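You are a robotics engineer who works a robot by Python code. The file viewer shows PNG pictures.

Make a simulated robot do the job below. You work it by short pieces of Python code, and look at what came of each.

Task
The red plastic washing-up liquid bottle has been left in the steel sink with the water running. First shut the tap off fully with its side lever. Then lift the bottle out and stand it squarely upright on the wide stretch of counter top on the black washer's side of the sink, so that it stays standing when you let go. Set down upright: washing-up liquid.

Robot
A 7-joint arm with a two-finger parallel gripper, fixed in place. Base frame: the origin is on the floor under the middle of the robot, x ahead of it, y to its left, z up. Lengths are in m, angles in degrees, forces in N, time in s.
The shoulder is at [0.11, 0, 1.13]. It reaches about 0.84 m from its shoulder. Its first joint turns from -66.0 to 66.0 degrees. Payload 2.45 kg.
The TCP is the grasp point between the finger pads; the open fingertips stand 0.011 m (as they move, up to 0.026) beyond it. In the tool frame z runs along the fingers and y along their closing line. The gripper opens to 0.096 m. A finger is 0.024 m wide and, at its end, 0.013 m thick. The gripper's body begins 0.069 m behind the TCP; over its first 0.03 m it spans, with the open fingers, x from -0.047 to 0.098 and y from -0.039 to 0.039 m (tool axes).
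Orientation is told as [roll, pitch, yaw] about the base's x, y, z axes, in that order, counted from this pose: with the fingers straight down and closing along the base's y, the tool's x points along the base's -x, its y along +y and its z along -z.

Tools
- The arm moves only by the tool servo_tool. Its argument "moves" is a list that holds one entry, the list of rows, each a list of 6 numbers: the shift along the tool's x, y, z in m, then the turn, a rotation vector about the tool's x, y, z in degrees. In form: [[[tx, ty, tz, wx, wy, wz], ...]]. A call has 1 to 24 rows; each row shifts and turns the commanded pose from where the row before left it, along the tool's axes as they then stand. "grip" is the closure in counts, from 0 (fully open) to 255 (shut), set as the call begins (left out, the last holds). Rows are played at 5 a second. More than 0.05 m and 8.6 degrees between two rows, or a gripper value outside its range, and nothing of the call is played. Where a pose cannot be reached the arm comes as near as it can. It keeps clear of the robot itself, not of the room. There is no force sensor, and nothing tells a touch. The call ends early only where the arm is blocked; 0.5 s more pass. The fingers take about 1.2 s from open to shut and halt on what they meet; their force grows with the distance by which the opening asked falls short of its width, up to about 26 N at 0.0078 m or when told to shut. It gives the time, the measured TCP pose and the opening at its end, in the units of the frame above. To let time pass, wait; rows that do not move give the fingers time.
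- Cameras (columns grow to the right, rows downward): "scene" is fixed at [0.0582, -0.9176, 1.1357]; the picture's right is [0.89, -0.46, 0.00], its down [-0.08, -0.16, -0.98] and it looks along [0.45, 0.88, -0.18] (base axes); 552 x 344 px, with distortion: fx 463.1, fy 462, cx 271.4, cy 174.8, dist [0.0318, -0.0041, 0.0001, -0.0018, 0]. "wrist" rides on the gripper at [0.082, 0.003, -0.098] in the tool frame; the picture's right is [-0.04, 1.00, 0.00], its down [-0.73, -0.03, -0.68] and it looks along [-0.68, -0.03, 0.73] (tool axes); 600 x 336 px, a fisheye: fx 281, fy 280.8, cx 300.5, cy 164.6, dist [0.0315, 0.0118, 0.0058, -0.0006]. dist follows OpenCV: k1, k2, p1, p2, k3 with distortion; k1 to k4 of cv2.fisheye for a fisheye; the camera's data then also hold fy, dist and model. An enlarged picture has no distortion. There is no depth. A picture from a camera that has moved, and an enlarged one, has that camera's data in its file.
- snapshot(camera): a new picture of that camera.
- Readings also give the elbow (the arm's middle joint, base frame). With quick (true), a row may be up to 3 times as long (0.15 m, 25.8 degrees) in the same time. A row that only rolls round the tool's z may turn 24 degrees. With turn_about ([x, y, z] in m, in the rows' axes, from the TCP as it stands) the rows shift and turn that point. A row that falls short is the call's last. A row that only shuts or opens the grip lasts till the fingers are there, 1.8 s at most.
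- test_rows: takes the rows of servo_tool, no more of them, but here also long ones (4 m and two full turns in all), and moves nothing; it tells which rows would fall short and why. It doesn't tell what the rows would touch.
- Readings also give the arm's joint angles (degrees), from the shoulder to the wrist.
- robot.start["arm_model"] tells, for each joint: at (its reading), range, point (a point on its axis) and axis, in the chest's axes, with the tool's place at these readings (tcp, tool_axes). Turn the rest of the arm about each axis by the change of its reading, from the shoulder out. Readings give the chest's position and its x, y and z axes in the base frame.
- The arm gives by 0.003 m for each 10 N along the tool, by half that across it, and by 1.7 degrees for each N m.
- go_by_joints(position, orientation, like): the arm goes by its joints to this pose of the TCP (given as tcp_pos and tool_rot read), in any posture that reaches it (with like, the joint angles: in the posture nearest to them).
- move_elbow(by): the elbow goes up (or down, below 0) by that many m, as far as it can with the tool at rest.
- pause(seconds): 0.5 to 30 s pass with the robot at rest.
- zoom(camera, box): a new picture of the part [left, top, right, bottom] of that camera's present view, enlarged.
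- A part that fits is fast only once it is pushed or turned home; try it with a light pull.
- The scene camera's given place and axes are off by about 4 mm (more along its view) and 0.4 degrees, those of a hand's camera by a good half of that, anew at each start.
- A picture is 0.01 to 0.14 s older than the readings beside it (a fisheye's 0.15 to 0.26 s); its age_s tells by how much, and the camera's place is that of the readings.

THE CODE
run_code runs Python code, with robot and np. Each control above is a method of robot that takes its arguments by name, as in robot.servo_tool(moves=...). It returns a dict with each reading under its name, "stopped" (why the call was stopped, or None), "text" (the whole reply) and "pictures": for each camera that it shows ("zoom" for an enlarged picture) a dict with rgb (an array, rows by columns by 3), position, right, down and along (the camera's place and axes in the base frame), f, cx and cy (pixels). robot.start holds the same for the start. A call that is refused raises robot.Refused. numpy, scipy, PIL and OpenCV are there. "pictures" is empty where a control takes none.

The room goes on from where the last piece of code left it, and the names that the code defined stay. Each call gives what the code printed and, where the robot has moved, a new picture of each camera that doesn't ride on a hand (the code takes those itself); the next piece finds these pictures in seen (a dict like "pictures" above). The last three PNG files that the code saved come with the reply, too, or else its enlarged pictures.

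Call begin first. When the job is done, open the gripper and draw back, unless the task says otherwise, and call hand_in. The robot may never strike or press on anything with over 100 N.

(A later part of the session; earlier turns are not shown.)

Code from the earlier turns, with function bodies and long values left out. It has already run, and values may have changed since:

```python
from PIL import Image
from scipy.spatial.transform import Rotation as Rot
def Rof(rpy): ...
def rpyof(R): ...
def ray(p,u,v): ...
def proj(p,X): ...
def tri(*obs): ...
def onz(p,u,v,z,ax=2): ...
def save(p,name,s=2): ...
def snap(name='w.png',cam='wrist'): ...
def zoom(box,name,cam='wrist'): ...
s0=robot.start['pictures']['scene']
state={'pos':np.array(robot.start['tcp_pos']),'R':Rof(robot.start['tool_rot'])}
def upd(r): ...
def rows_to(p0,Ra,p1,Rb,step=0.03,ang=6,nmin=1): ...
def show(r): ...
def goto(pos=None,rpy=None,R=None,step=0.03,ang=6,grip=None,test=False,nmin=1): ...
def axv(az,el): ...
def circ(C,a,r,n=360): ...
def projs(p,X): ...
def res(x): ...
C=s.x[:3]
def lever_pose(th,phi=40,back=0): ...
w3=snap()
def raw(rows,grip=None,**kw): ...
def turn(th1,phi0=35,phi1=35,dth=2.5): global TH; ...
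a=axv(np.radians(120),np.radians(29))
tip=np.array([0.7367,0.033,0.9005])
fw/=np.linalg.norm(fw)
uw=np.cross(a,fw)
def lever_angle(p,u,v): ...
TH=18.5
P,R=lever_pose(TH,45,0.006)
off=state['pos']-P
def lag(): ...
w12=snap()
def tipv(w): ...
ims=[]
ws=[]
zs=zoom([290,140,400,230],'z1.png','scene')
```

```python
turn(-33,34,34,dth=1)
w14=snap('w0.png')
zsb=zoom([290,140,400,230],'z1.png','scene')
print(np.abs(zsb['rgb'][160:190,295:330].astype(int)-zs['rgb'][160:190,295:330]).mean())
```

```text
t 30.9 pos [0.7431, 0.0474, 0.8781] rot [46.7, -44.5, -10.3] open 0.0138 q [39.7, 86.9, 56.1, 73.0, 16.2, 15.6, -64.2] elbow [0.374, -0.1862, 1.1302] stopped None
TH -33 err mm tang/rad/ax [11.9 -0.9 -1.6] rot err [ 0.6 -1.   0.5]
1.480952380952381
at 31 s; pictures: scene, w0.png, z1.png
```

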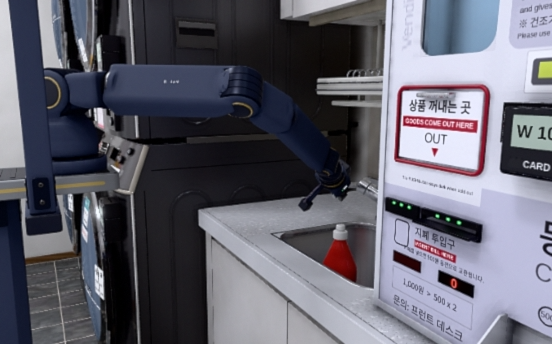

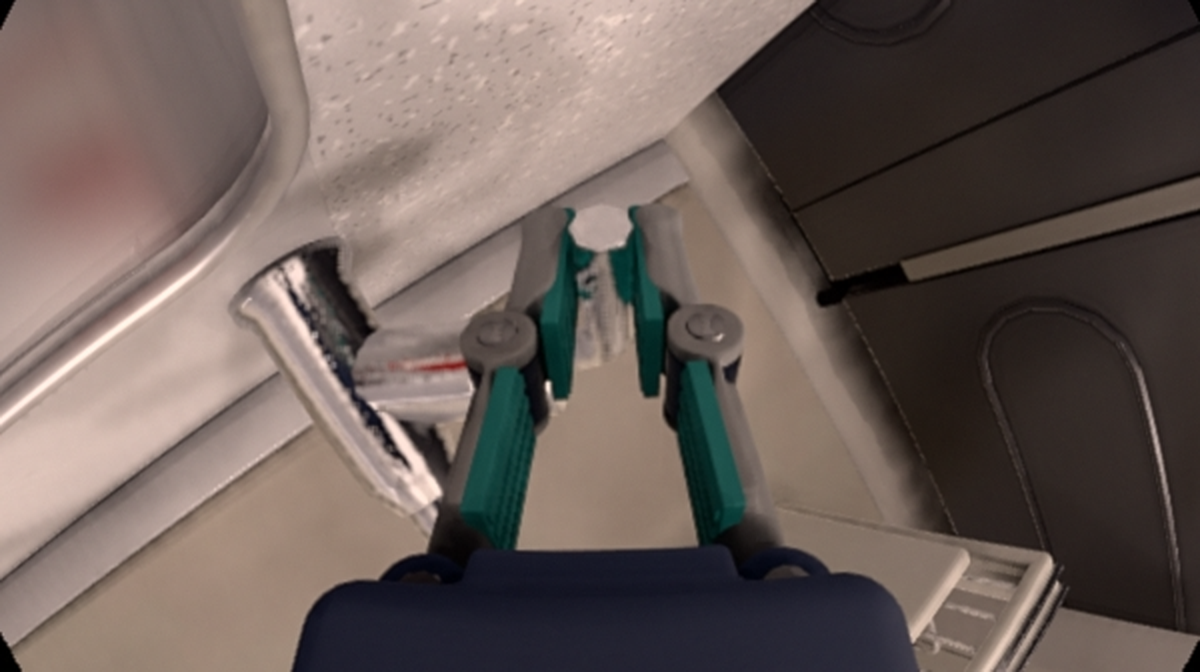

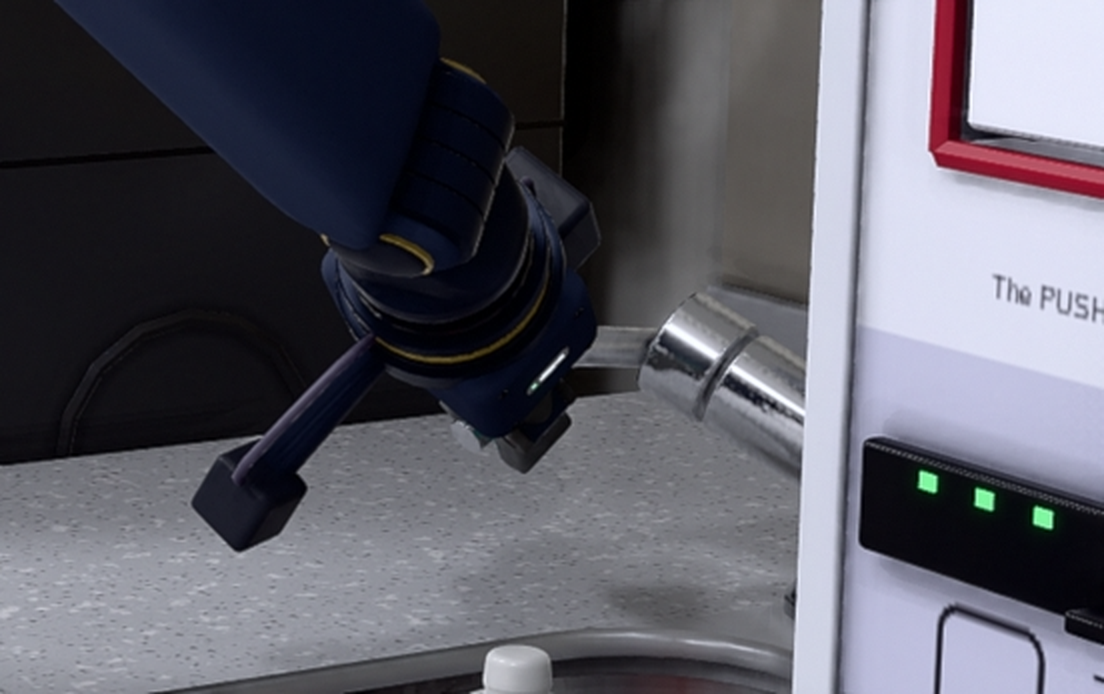

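```python
turn(-29,34,34,dth=2)
raw([[0,0,0,0,0,0]],grip=110)
raw([[0,0,-0.02,0,0,0]]*4)
P,R=lever_pose(0,35,0.11)
r=goto(P,R=R)
w15=snap()
zs15=zoom([320,160,400,210],'z1.png','scene')
```

```text
t 31.5 pos [0.7431, 0.0475, 0.8781] rot [46.7, -44.4, -10.2] open 0.0138 q [39.8, 86.8, 56.1, 73.1, 16.2, 15.5, -64.2] elbow [0.3723, -0.191, 1.1311] stopped None
TH -29 err mm tang/rad/ax [ 6.7 -0.3 -1.6] rot err [ 0.3 -0.8  0.6]
t 32.7 pos [0.7429, 0.0531, 0.8754] rot [46.0, -44.4, -8.9] open 0.055 q [38.8, 86.9, 55.7, 72.6, 15.9, 16.0, -64.1] elbow [0.3755, -0.1868, 1.1328] stopped None
t 34.0 pos [0.6958, 0.0033, 0.9139] rot [45.9, -44.5, -8.8] open 0.055 q [51.0, 79.9, 57.2, 86.7, 15.5, 15.8, -64.7] elbow [0.3289, -0.2326, 1.1726] stopped None
t 34.9 pos [0.683, -0.0336, 0.9598] rot [43.5, -43.9, -7.5] open 0.055 q [55.2, 71.3, 56.3, 89.4, 16.2, 21.0, -61.1] elbow [0.3071, -0.2414, 1.2191] stopped None
at 35 s; pictures: scene, w.png, z1.png
```

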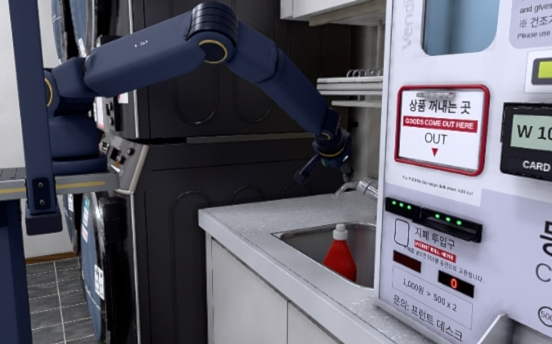

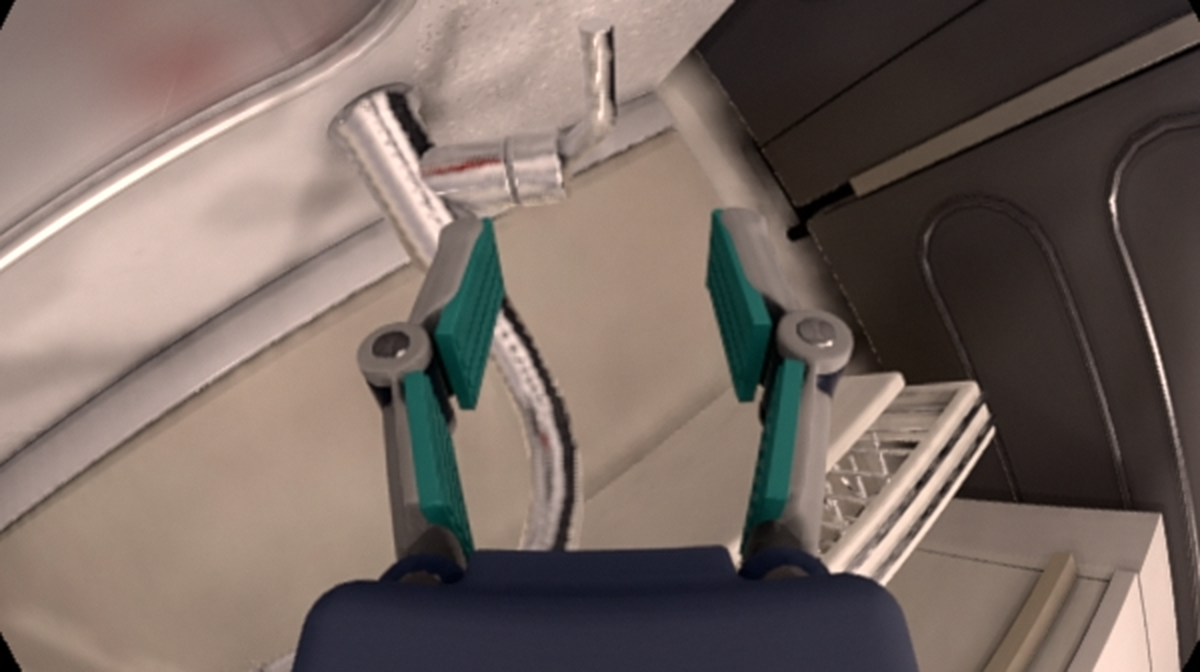

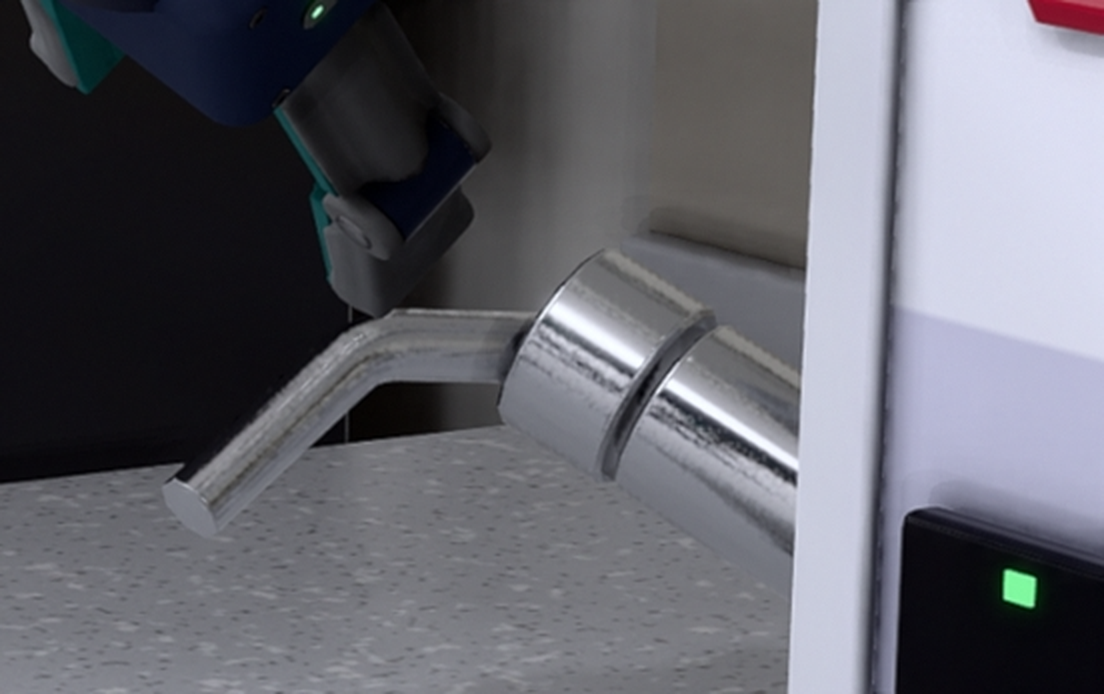

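```python
print(lever_angle(zs15,191/2,506/2), proj(zsb,C+Rot.from_rotvec(a*np.radians(lever_angle(zs15,191/2,506/2)[0])).apply(tip-C))*2)
r=goto([0.60,-0.05,1.02],[20,-30,-3])
r=goto([0.52,-0.10,1.04],[0,0,0],grip=0)
w16=snap()
zw16=zoom([230,20,370,160],'z1.png')
zs16=zoom([300,210,380,300],'z2.png','scene')
```

```text
(np.float64(-27.25), np.float64(5.7)) [460.48066092 433.17040399]
t 36.3 pos [0.6015, -0.0507, 1.0203] rot [20.2, -30.0, -2.7] open 0.055 q [46.5, 35.0, 38.1, 108.1, 18.9, 20.7, -37.3] elbow [0.262, -0.1372, 1.3852] stopped None
t 38.1 pos [0.5215, -0.0999, 1.0401] rot [0.2, 0.0, -0.1] open 0.096 q [22.8, 26.2, 11.7, 100.0, -6.2, 54.3, -8.6] elbow [0.2639, -0.0579, 1.4074] stopped None
at 38 s; pictures: scene, w.png, z1.png, z2.png
```

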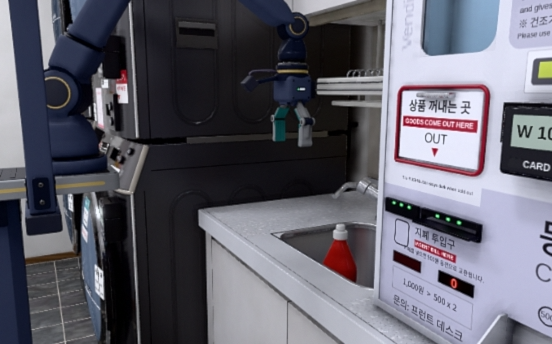

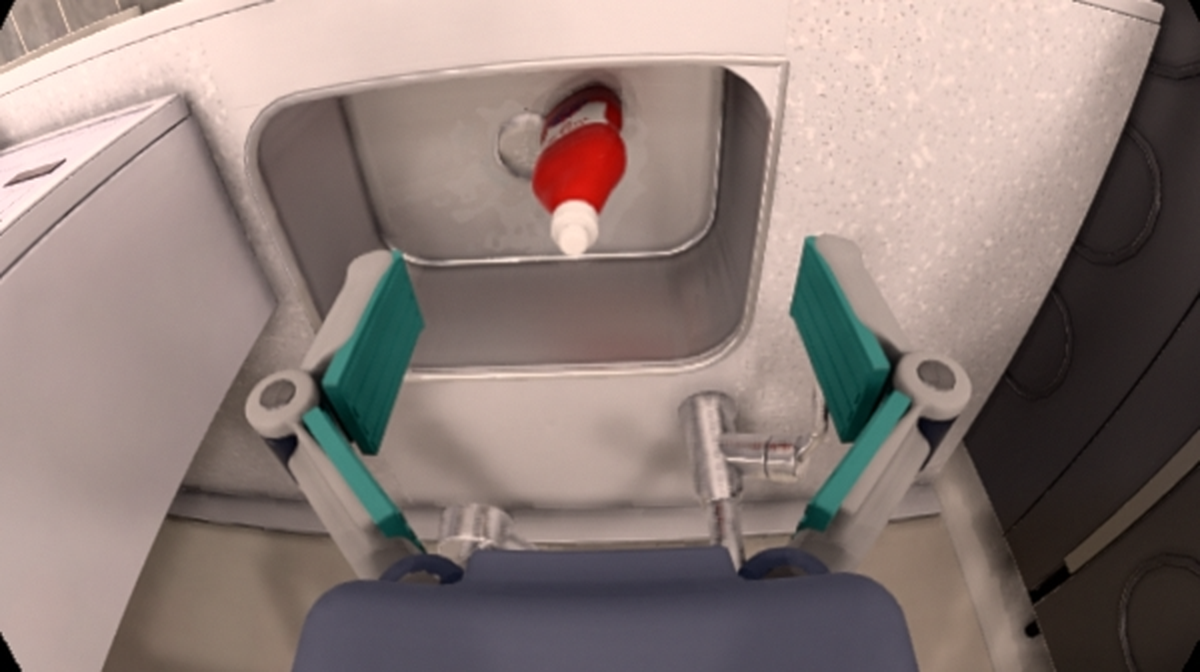

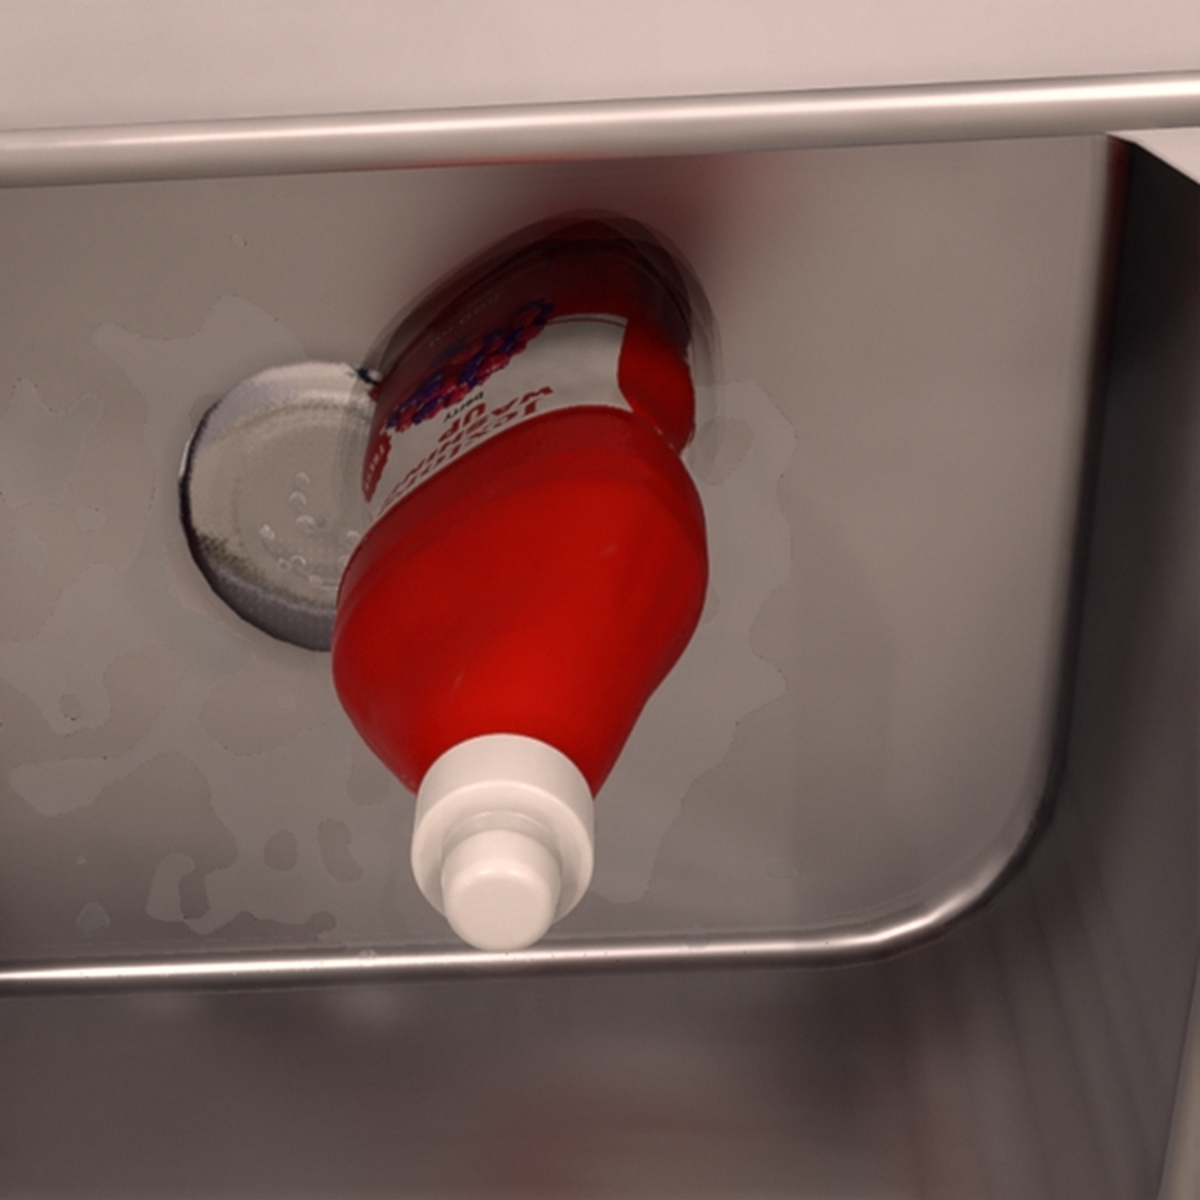

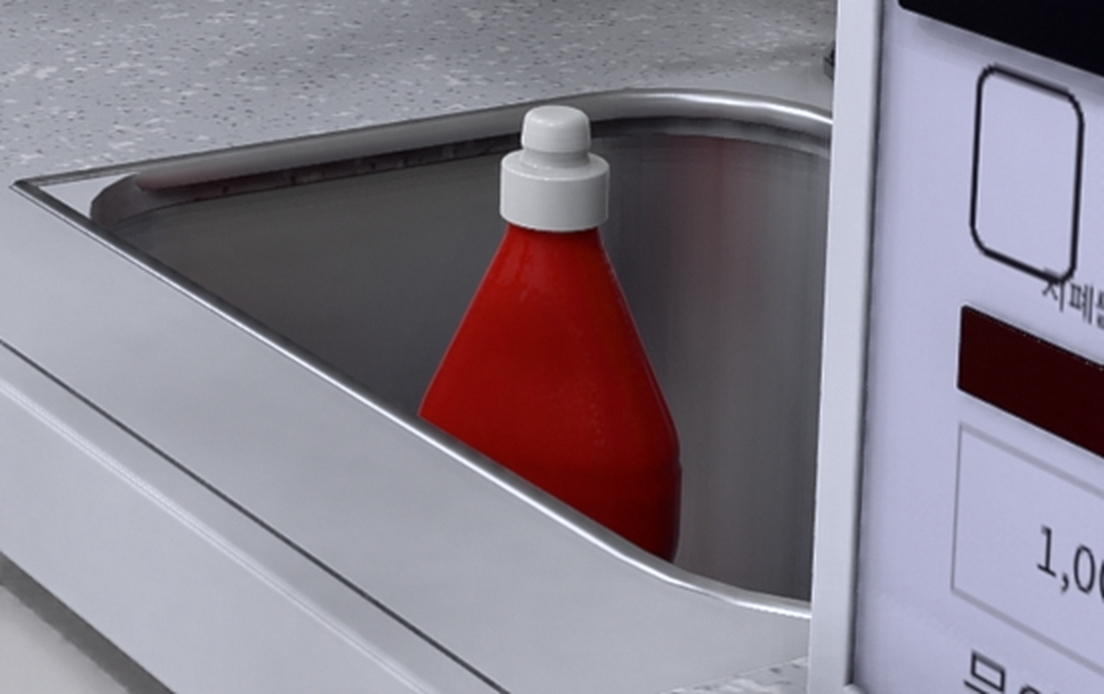

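```python
print('captop',tri((zw16,499/2,905/2),(zs16,556/2,112/2)))
print('cabinet',tri((w3,1176/2,562/2),(s0,560/2,40/2)), tri((w15,1161/2,513/2),(s0,560/2,40/2)))
print(zs16['f'],zw16['f'])
goto([0.57,-0.03,0.98],[0,-5,-50],test=True)
r=goto([0.57,-0.03,0.98],[0,-5,-50])
w17=snap()
u,v=proj(w17,[0.633,-0.12,0.76]);print(u,v)
zw17=zoom([int(u-80),max(0,int(v-80)),int(u+80),max(0,int(v-80))+160],'z1.png')
```

```text
captop (array([ 0.6338, -0.1217,  0.8496]), [0.0011, 0.0011])
cabinet (array([0.7074, 0.2994, 1.3346]), [0.002, 0.002]) (array([0.7065, 0.2953, 1.3342]), [0.0009, 0.0009])
1783.4 1081.3
every row is in reach
t 40.2 pos [0.5679, -0.0301, 0.9807] rot [-0.2, -4.9, -50.2] open 0.096 q [0.2, 35.3, -2.4, 97.4, -3.5, 44.1, 50.5] elbow [0.322, -0.001, 1.3754] stopped None
298.66962745336855 91.0631455735065
at 40 s; pictures: scene, w.png, z1.png
```

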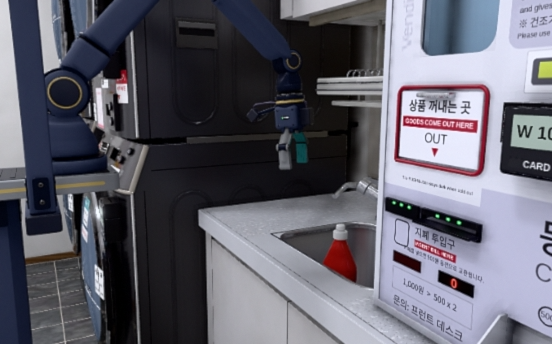

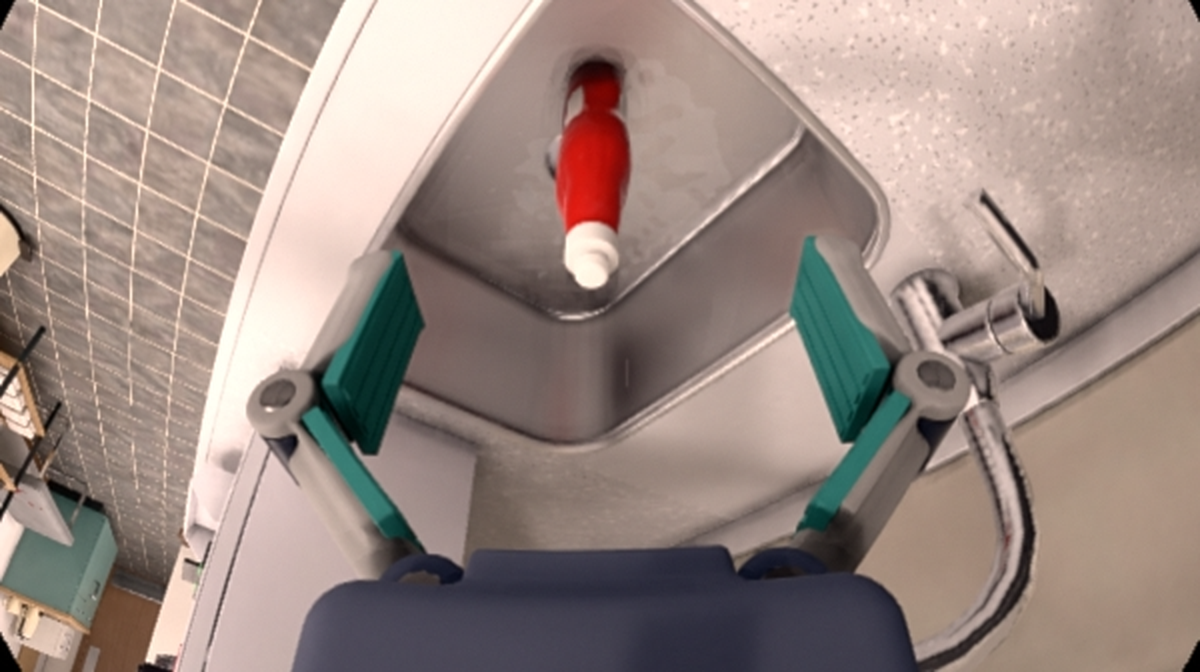

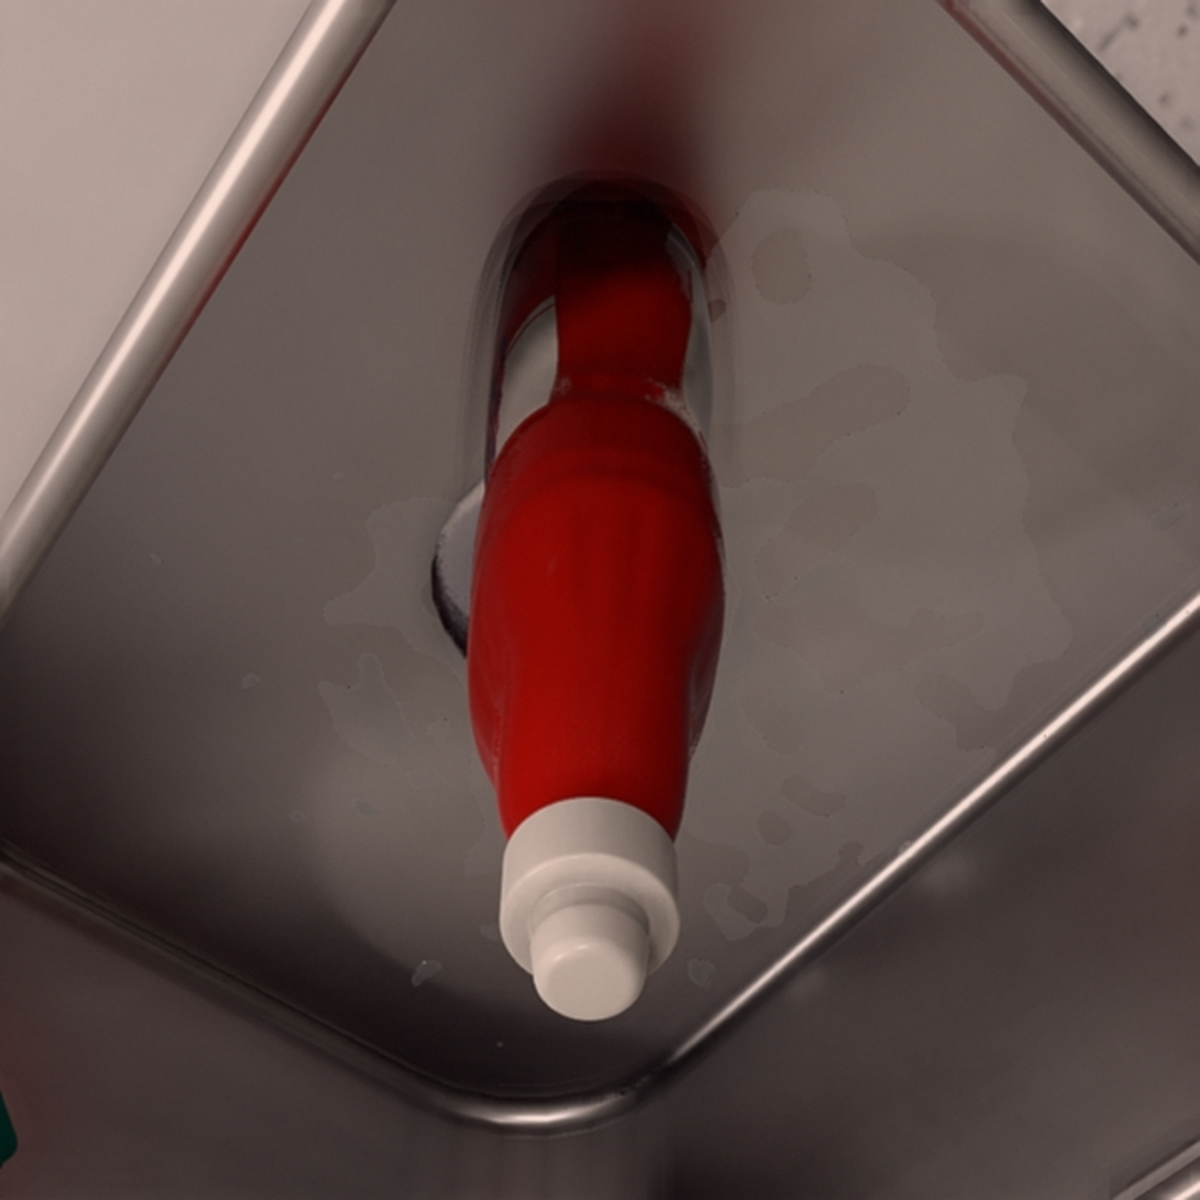

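```python
print('captop',tri((zw16,499/2,905/2),(zs16,556/2,112/2),(zw17,589/2,980/2)),tri((zw16,499/2,905/2),(zw17,589/2,980/2)))
print('collar top',tri((zw16,502/2,858/2),(zs16,555/2,163/2),(zw17,590/2,920/2)),tri((zw16,502/2,858/2),(zw17,590/2,920/2)))
print('collar bot',tri((zw16,505/2,805/2),(zs16,554/2,218/2),(zw17,591/2,858/2)))
d=np.linalg.norm(np.array([0.634,-0.121,0.83])-zs16['position'])
print('collar dia',108/2/zs16['f']*((np.array([0.634,-0.121,0.83])-zs16['position'])@zs16['along']))
print('base end',tri((zw16,655/2,258/2),(zw17,610/2,190/2)))
print('label corner',tri((zw16,628/2,318/2),(zw17,556/2,297/2)))
print('drain',onz(zw16,325/2,505/2,0.61))
print('sink floor corner',tri((w16,700/2,238/2),(w17,805/2,132/2)))
```

```text
captop (array([ 0.6327, -0.1223,  0.85  ]), [0.0011, 0.0015, 0.0011]) (array([ 0.6306, -0.121 ,  0.8521]), [0.0001, 0.0001])
collar top (array([ 0.633 , -0.1223,  0.8353]), [0.0011, 0.0013, 0.0012]) (array([ 0.6308, -0.1209,  0.838 ]), [0.0004, 0.0004])
collar bot (array([ 0.6331, -0.1224,  0.8191]), [0.0011, 0.0014, 0.0012])
collar dia 0.03059371271728159
base end (array([ 0.6112, -0.0918,  0.6263]), [0.0012, 0.0012])
label corner (array([ 0.6027, -0.0981,  0.684 ]), [0.0006, 0.0006])
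drain [ 0.672  -0.1762  0.61  ]
sink floor corner (array([ 0.7398, -0.0152,  0.7004]), [0.0075, 0.0075])
at 40 s; pictures: none, as the robot has not moved
```

```python
K=np.array([0.632,-0.1215,0.828])
Rg=Rof([0,-13,-50])
Pg=K-0.010*Rg[:,2]
print(Pg)
goto(Pg-0.07*Rg[:,2],R=Rg,test=True)
r=goto(Pg-0.07*Rg[:,2],R=Rg,grip=70,step=0.02)
r=goto(Pg-0.035*Rg[:,2],R=Rg,step=0.012)
w18=snap()
u,v=proj(w18,K+[0,0,0.01]);print(u,v)
zw18=zoom([int(u-70),max(0,int(v-70)),int(u+70),max(0,int(v-70))+140],'z1.png')
print(proj(zw18,[0.632,-0.1215,0.851])*2)
zs18=zoom([290,150,390,260],'z2.png','scene')
```

```text
[ 0.63055404 -0.11977677  0.8377437 ]
every row is in reach
t 41.9 pos [0.6222, -0.1076, 0.904] rot [0.2, -13.0, -49.8] open 0.0698 q [4.2, 49.9, -6.3, 88.1, -7.0, 32.5, 47.5] elbow [0.3703, -0.0219, 1.3167] stopped None
t 42.9 pos [0.6244, -0.1137, 0.8722] rot [-0.4, -13.3, -49.6] open 0.0698 q [4.2, 54.7, -6.9, 86.0, -7.0, 30.0, 47.7] elbow [0.3902, -0.021, 1.2946] stopped None
301.9772035262493 115.54651355583201
[608.17596347 779.57397274]
at 43 s; pictures: scene, w.png, z1.png, z2.png
```

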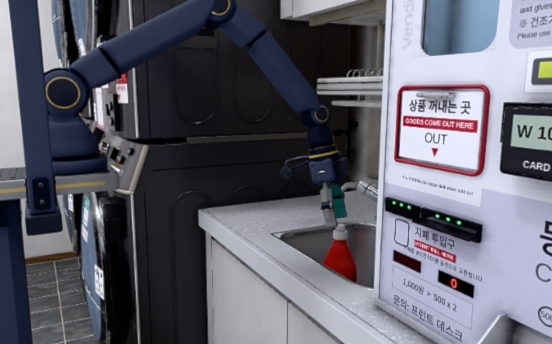

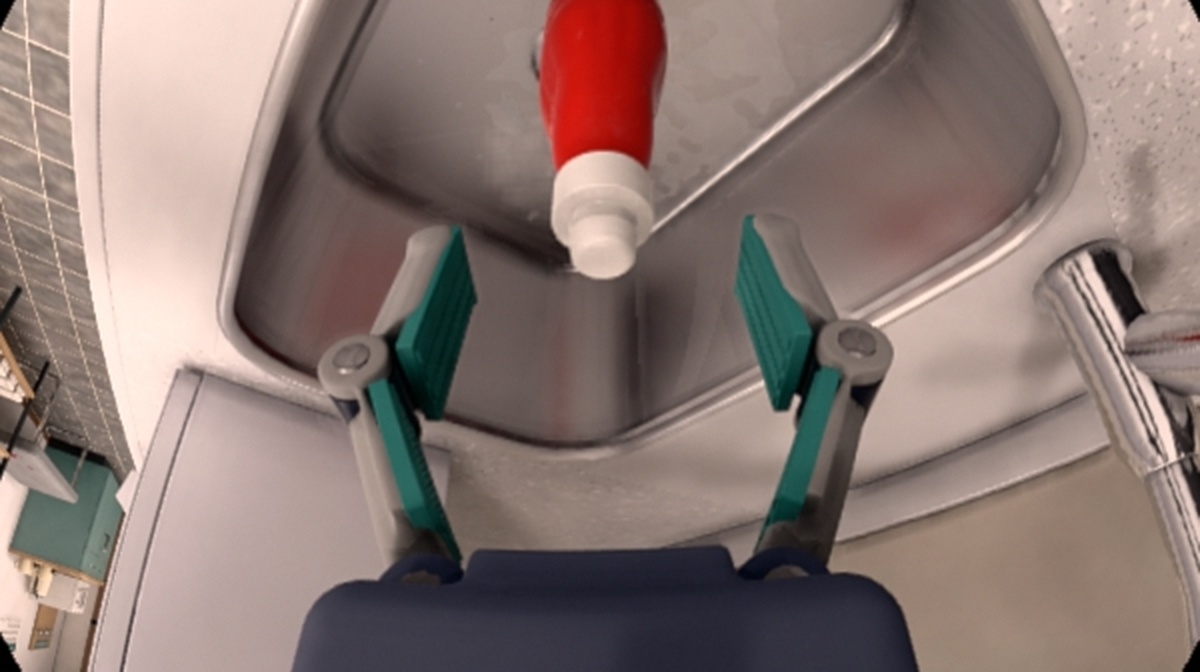

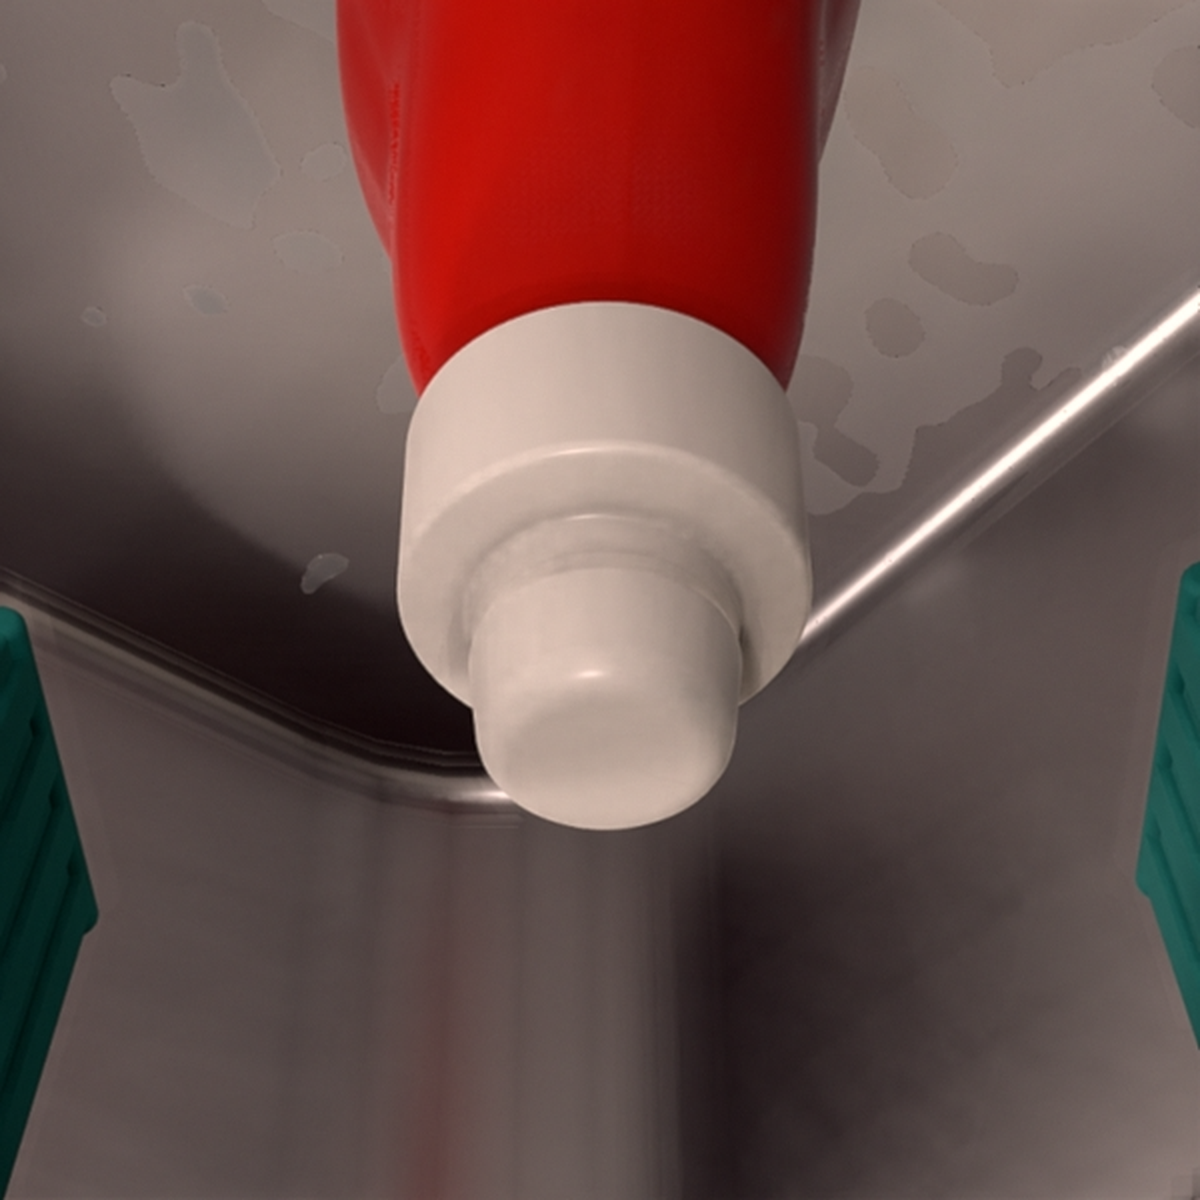

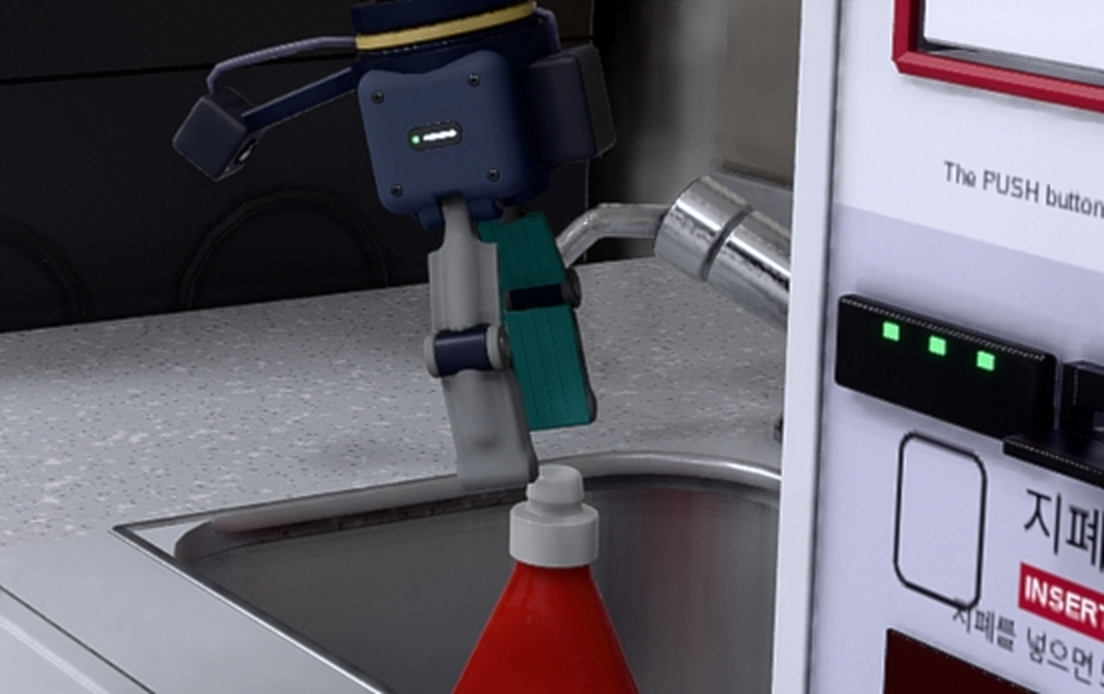

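```python
print(tri((zw16,499/2,905/2),(zs16,556/2,112/2),(zw17,589/2,980/2),(zw18,605/2,752/2)))
r=goto(Pg+[0,0,-0.001],R=Rg,step=0.01)
w19=snap()
zs19=zoom([305,190,375,260],'z2.png','scene')
```

```text
(array([ 0.6326, -0.1221,  0.8495]), [0.0009, 0.0019, 0.001, 0.0013])
t 44.0 pos [0.6312, -0.12, 0.8362] rot [0.1, -13.0, -50.3] open 0.0698 q [5.4, 60.2, -6.5, 82.4, -6.4, 27.9, 47.5] elbow [0.4016, -0.0304, 1.2661] stopped None
at 44 s; pictures: scene, w.png, z2.png
```

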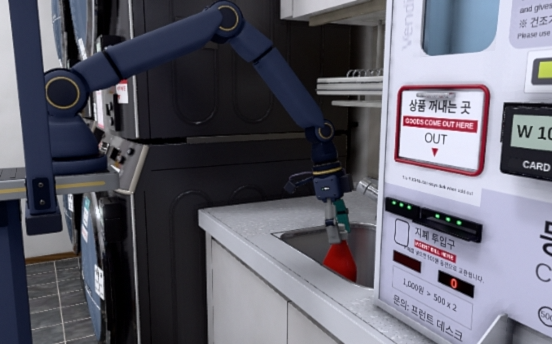

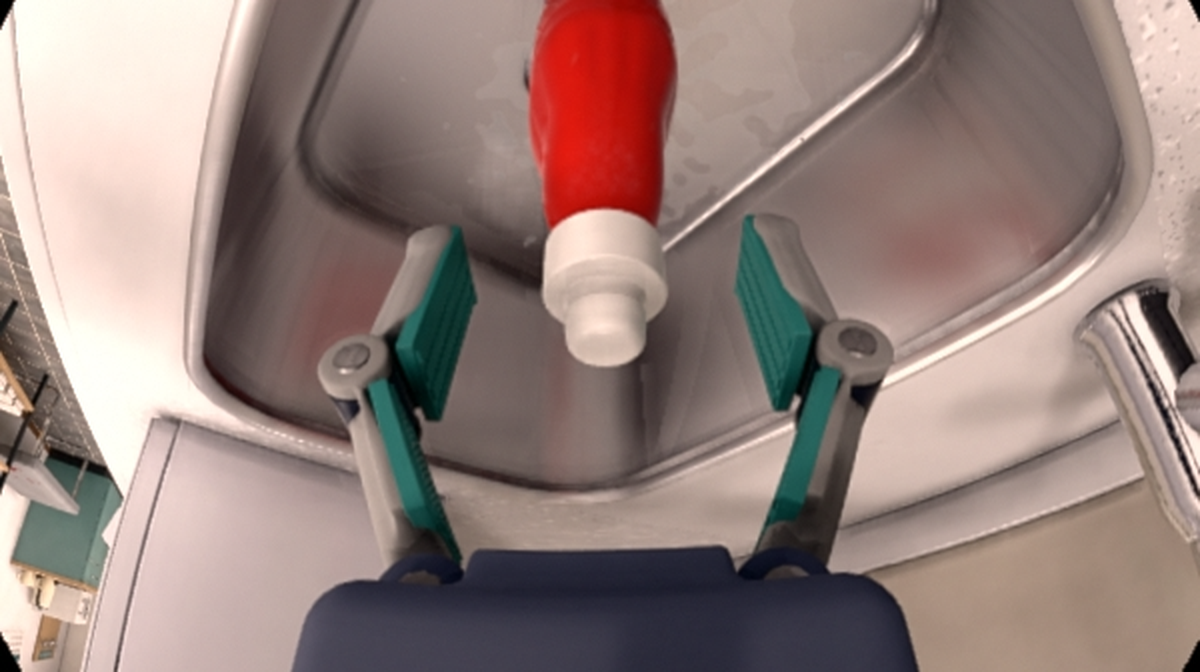

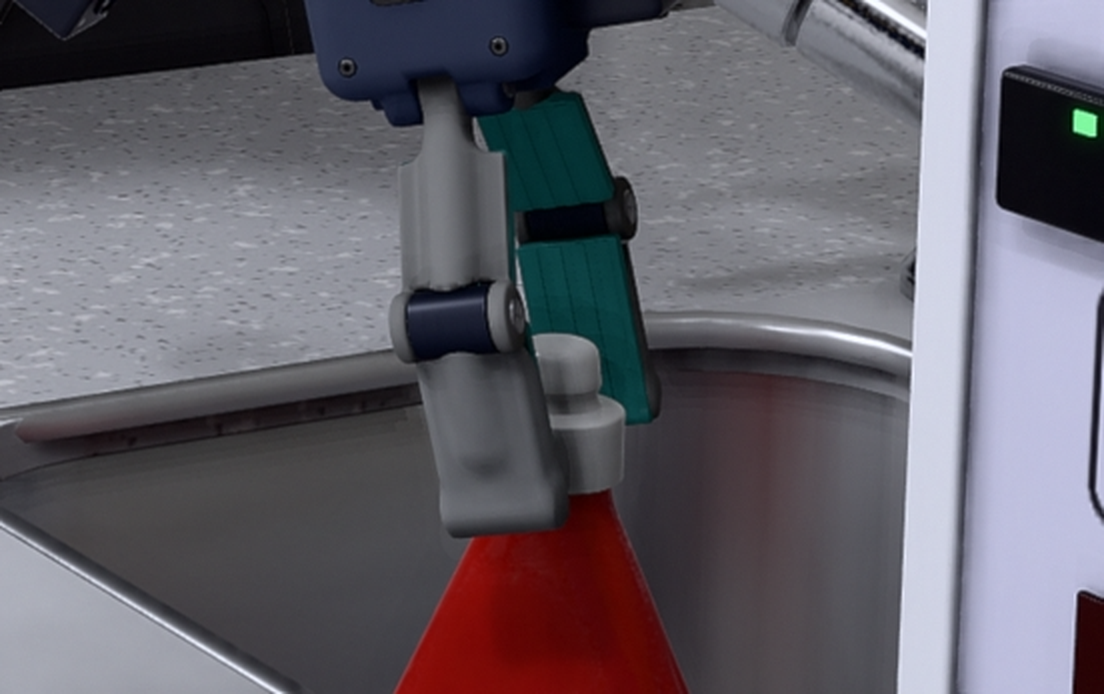

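```python
raw([[-0.003,0,0.0015,0,0,0]],grip=140)
raw([[0,0,0,0,0,0]]*3)
raw([[0,0,0,0,0,0]],grip=255)
raw([[0,0,0,0,0,0]]*2)
Pgrip=state['pos'].copy();Rgrip=state['R'].copy()
w20=snap()
zs20=zoom([305,190,375,260],'z2.png','scene')
```

```text
t 45.0 pos [0.6325, -0.1218, 0.8385] rot [0.1, -13.0, -50.3] open 0.0427 q [5.6, 60.4, -6.4, 81.9, -6.4, 28.1, 47.3] elbow [0.402, -0.0311, 1.2632] stopped None
t 45.6 pos [0.6325, -0.1218, 0.8386] rot [0.1, -13.1, -50.3] open 0.0427 q [5.6, 60.4, -6.4, 81.9, -6.4, 28.1, 47.3] elbow [0.402, -0.0311, 1.2632] stopped None
t 46.8 pos [0.6324, -0.1219, 0.8386] rot [0.1, -13.1, -50.3] open 0.0301 q [5.7, 60.4, -6.4, 82.0, -6.4, 28.1, 47.3] elbow [0.402, -0.0311, 1.2632] stopped None
t 47.3 pos [0.6324, -0.1219, 0.8386] rot [0.1, -13.1, -50.3] open 0.0301 q [5.7, 60.4, -6.4, 82.0, -6.4, 28.1, 47.3] elbow [0.402, -0.0311, 1.2632] stopped None
at 48 s; pictures: scene, w.png, z2.png
```

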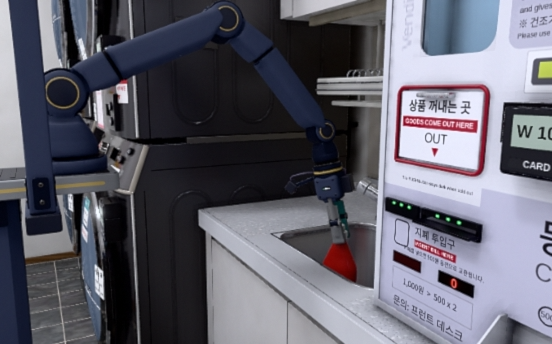

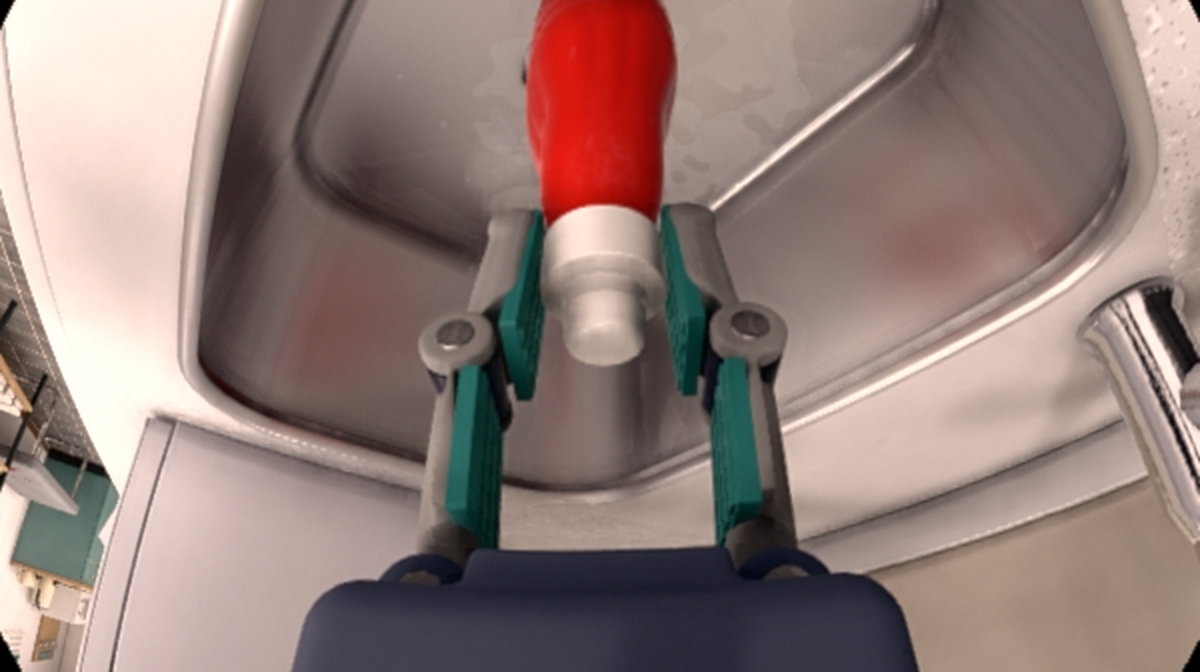

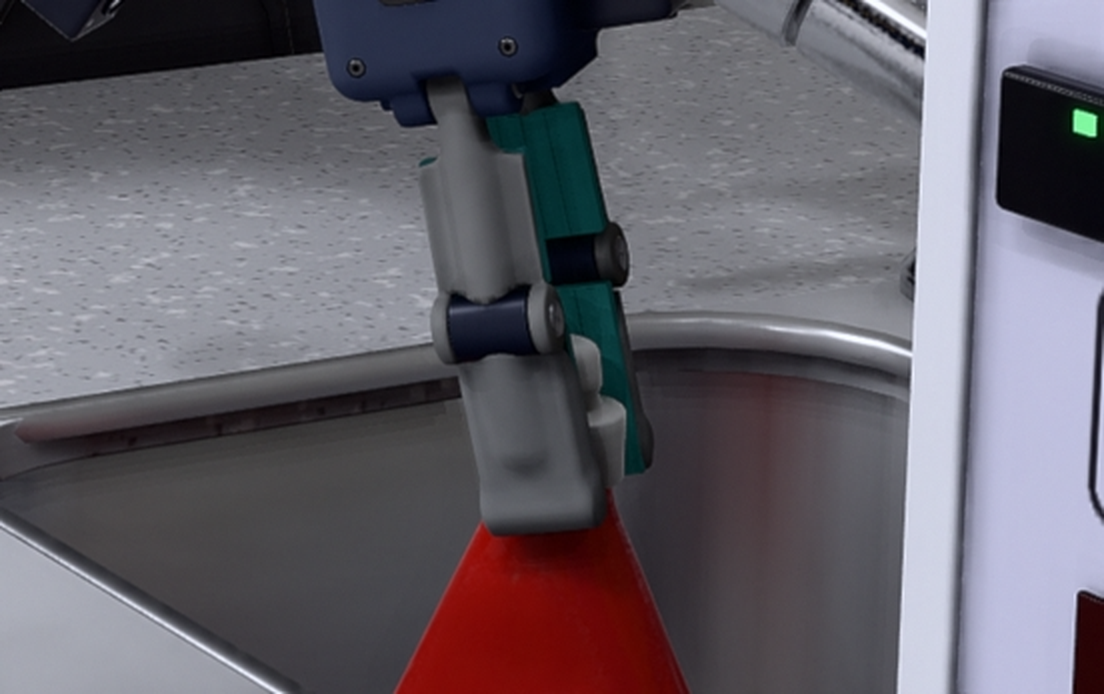

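```python
def wmove(d,step=0.01,grip=None):
    d=np.array(d,float);n=int(np.ceil(np.linalg.norm(d)/step))
    return raw([[float(x) for x in state['R'].T@d/n]+[0,0,0]]*n,grip=grip)
wmove([0,0,0.03],0.006)
r=robot.pause(seconds=1);upd(r);show(r)
w21=snap()
zs21=zoom([305,190,375,260],'z2.png','scene')
```

```text
t 49.3 pos [0.6324, -0.1236, 0.8661] rot [0.1, -13.0, -50.2] open 0.0301 q [5.8, 56.5, -6.3, 83.0, -6.2, 31.0, 46.4] elbow [0.3911, -0.0347, 1.2849] stopped None
t 50.3 pos [0.6323, -0.1237, 0.8665] rot [0.1, -13.0, -50.3] open 0.0301 q [5.8, 56.4, -6.3, 83.0, -6.3, 31.0, 46.4] elbow [0.3911, -0.0347, 1.2849] stopped None
at 50 s; pictures: scene, w.png, z2.png
```

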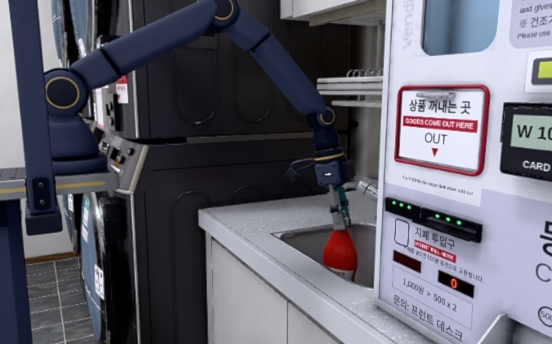

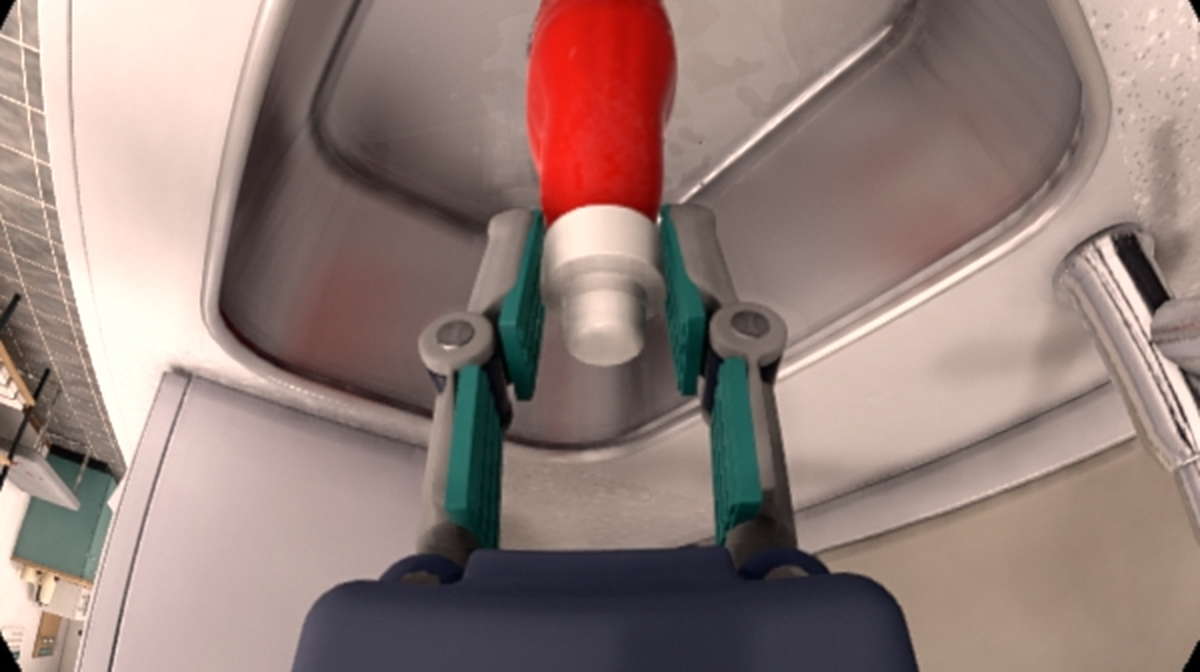

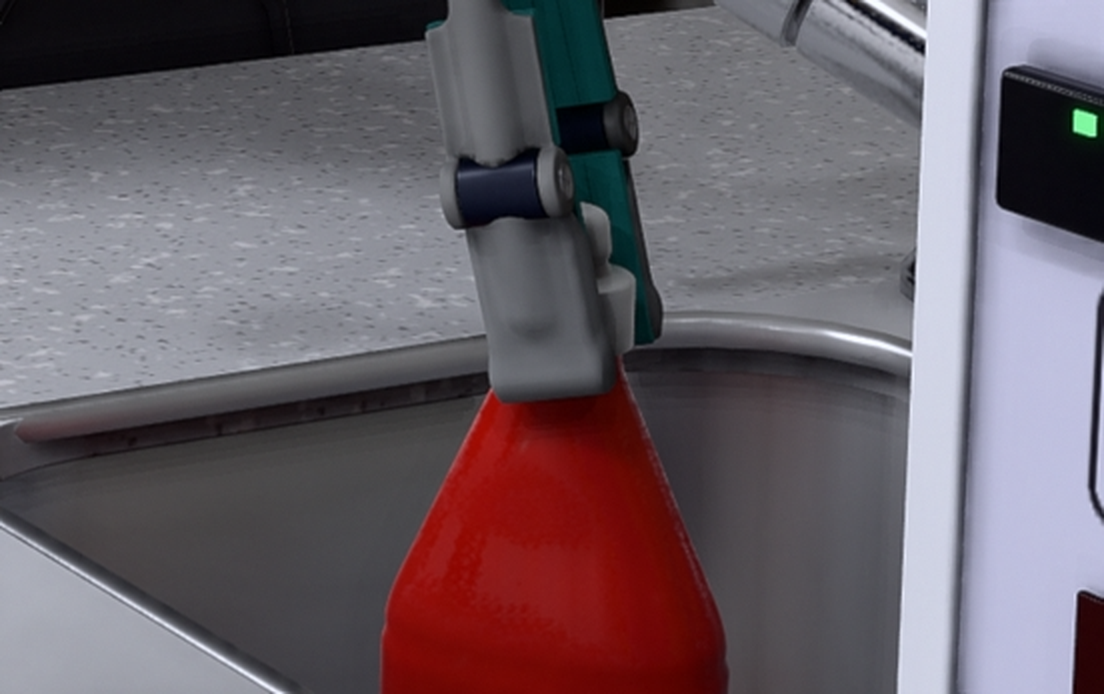

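```python
goto([0.615,-0.10,1.07],R=Rgrip,test=True)
r=goto([0.618,-0.105,0.93],R=Rgrip,step=0.012)
r=goto([0.612,-0.10,1.07],R=Rgrip,step=0.014)
w22=snap()
zs22=zoom([260,90,400,250],'z2.png','scene')
```

```text
every row is in reach
t 51.8 pos [0.6185, -0.1038, 0.9305] rot [0.1, -13.0, -50.2] open 0.0301 q [3.2, 46.4, -7.1, 89.0, -6.1, 35.3, 47.3] elbow [0.3618, -0.0151, 1.331] stopped None
t 54.2 pos [0.6113, -0.1008, 1.0695] rot [0.1, -13.0, -50.2] open 0.0301 q [2.6, 32.5, -7.4, 84.0, -5.6, 54.1, 44.6] elbow [0.3057, -0.01, 1.3868] stopped None
at 54 s; pictures: scene, w.png, z2.png
```

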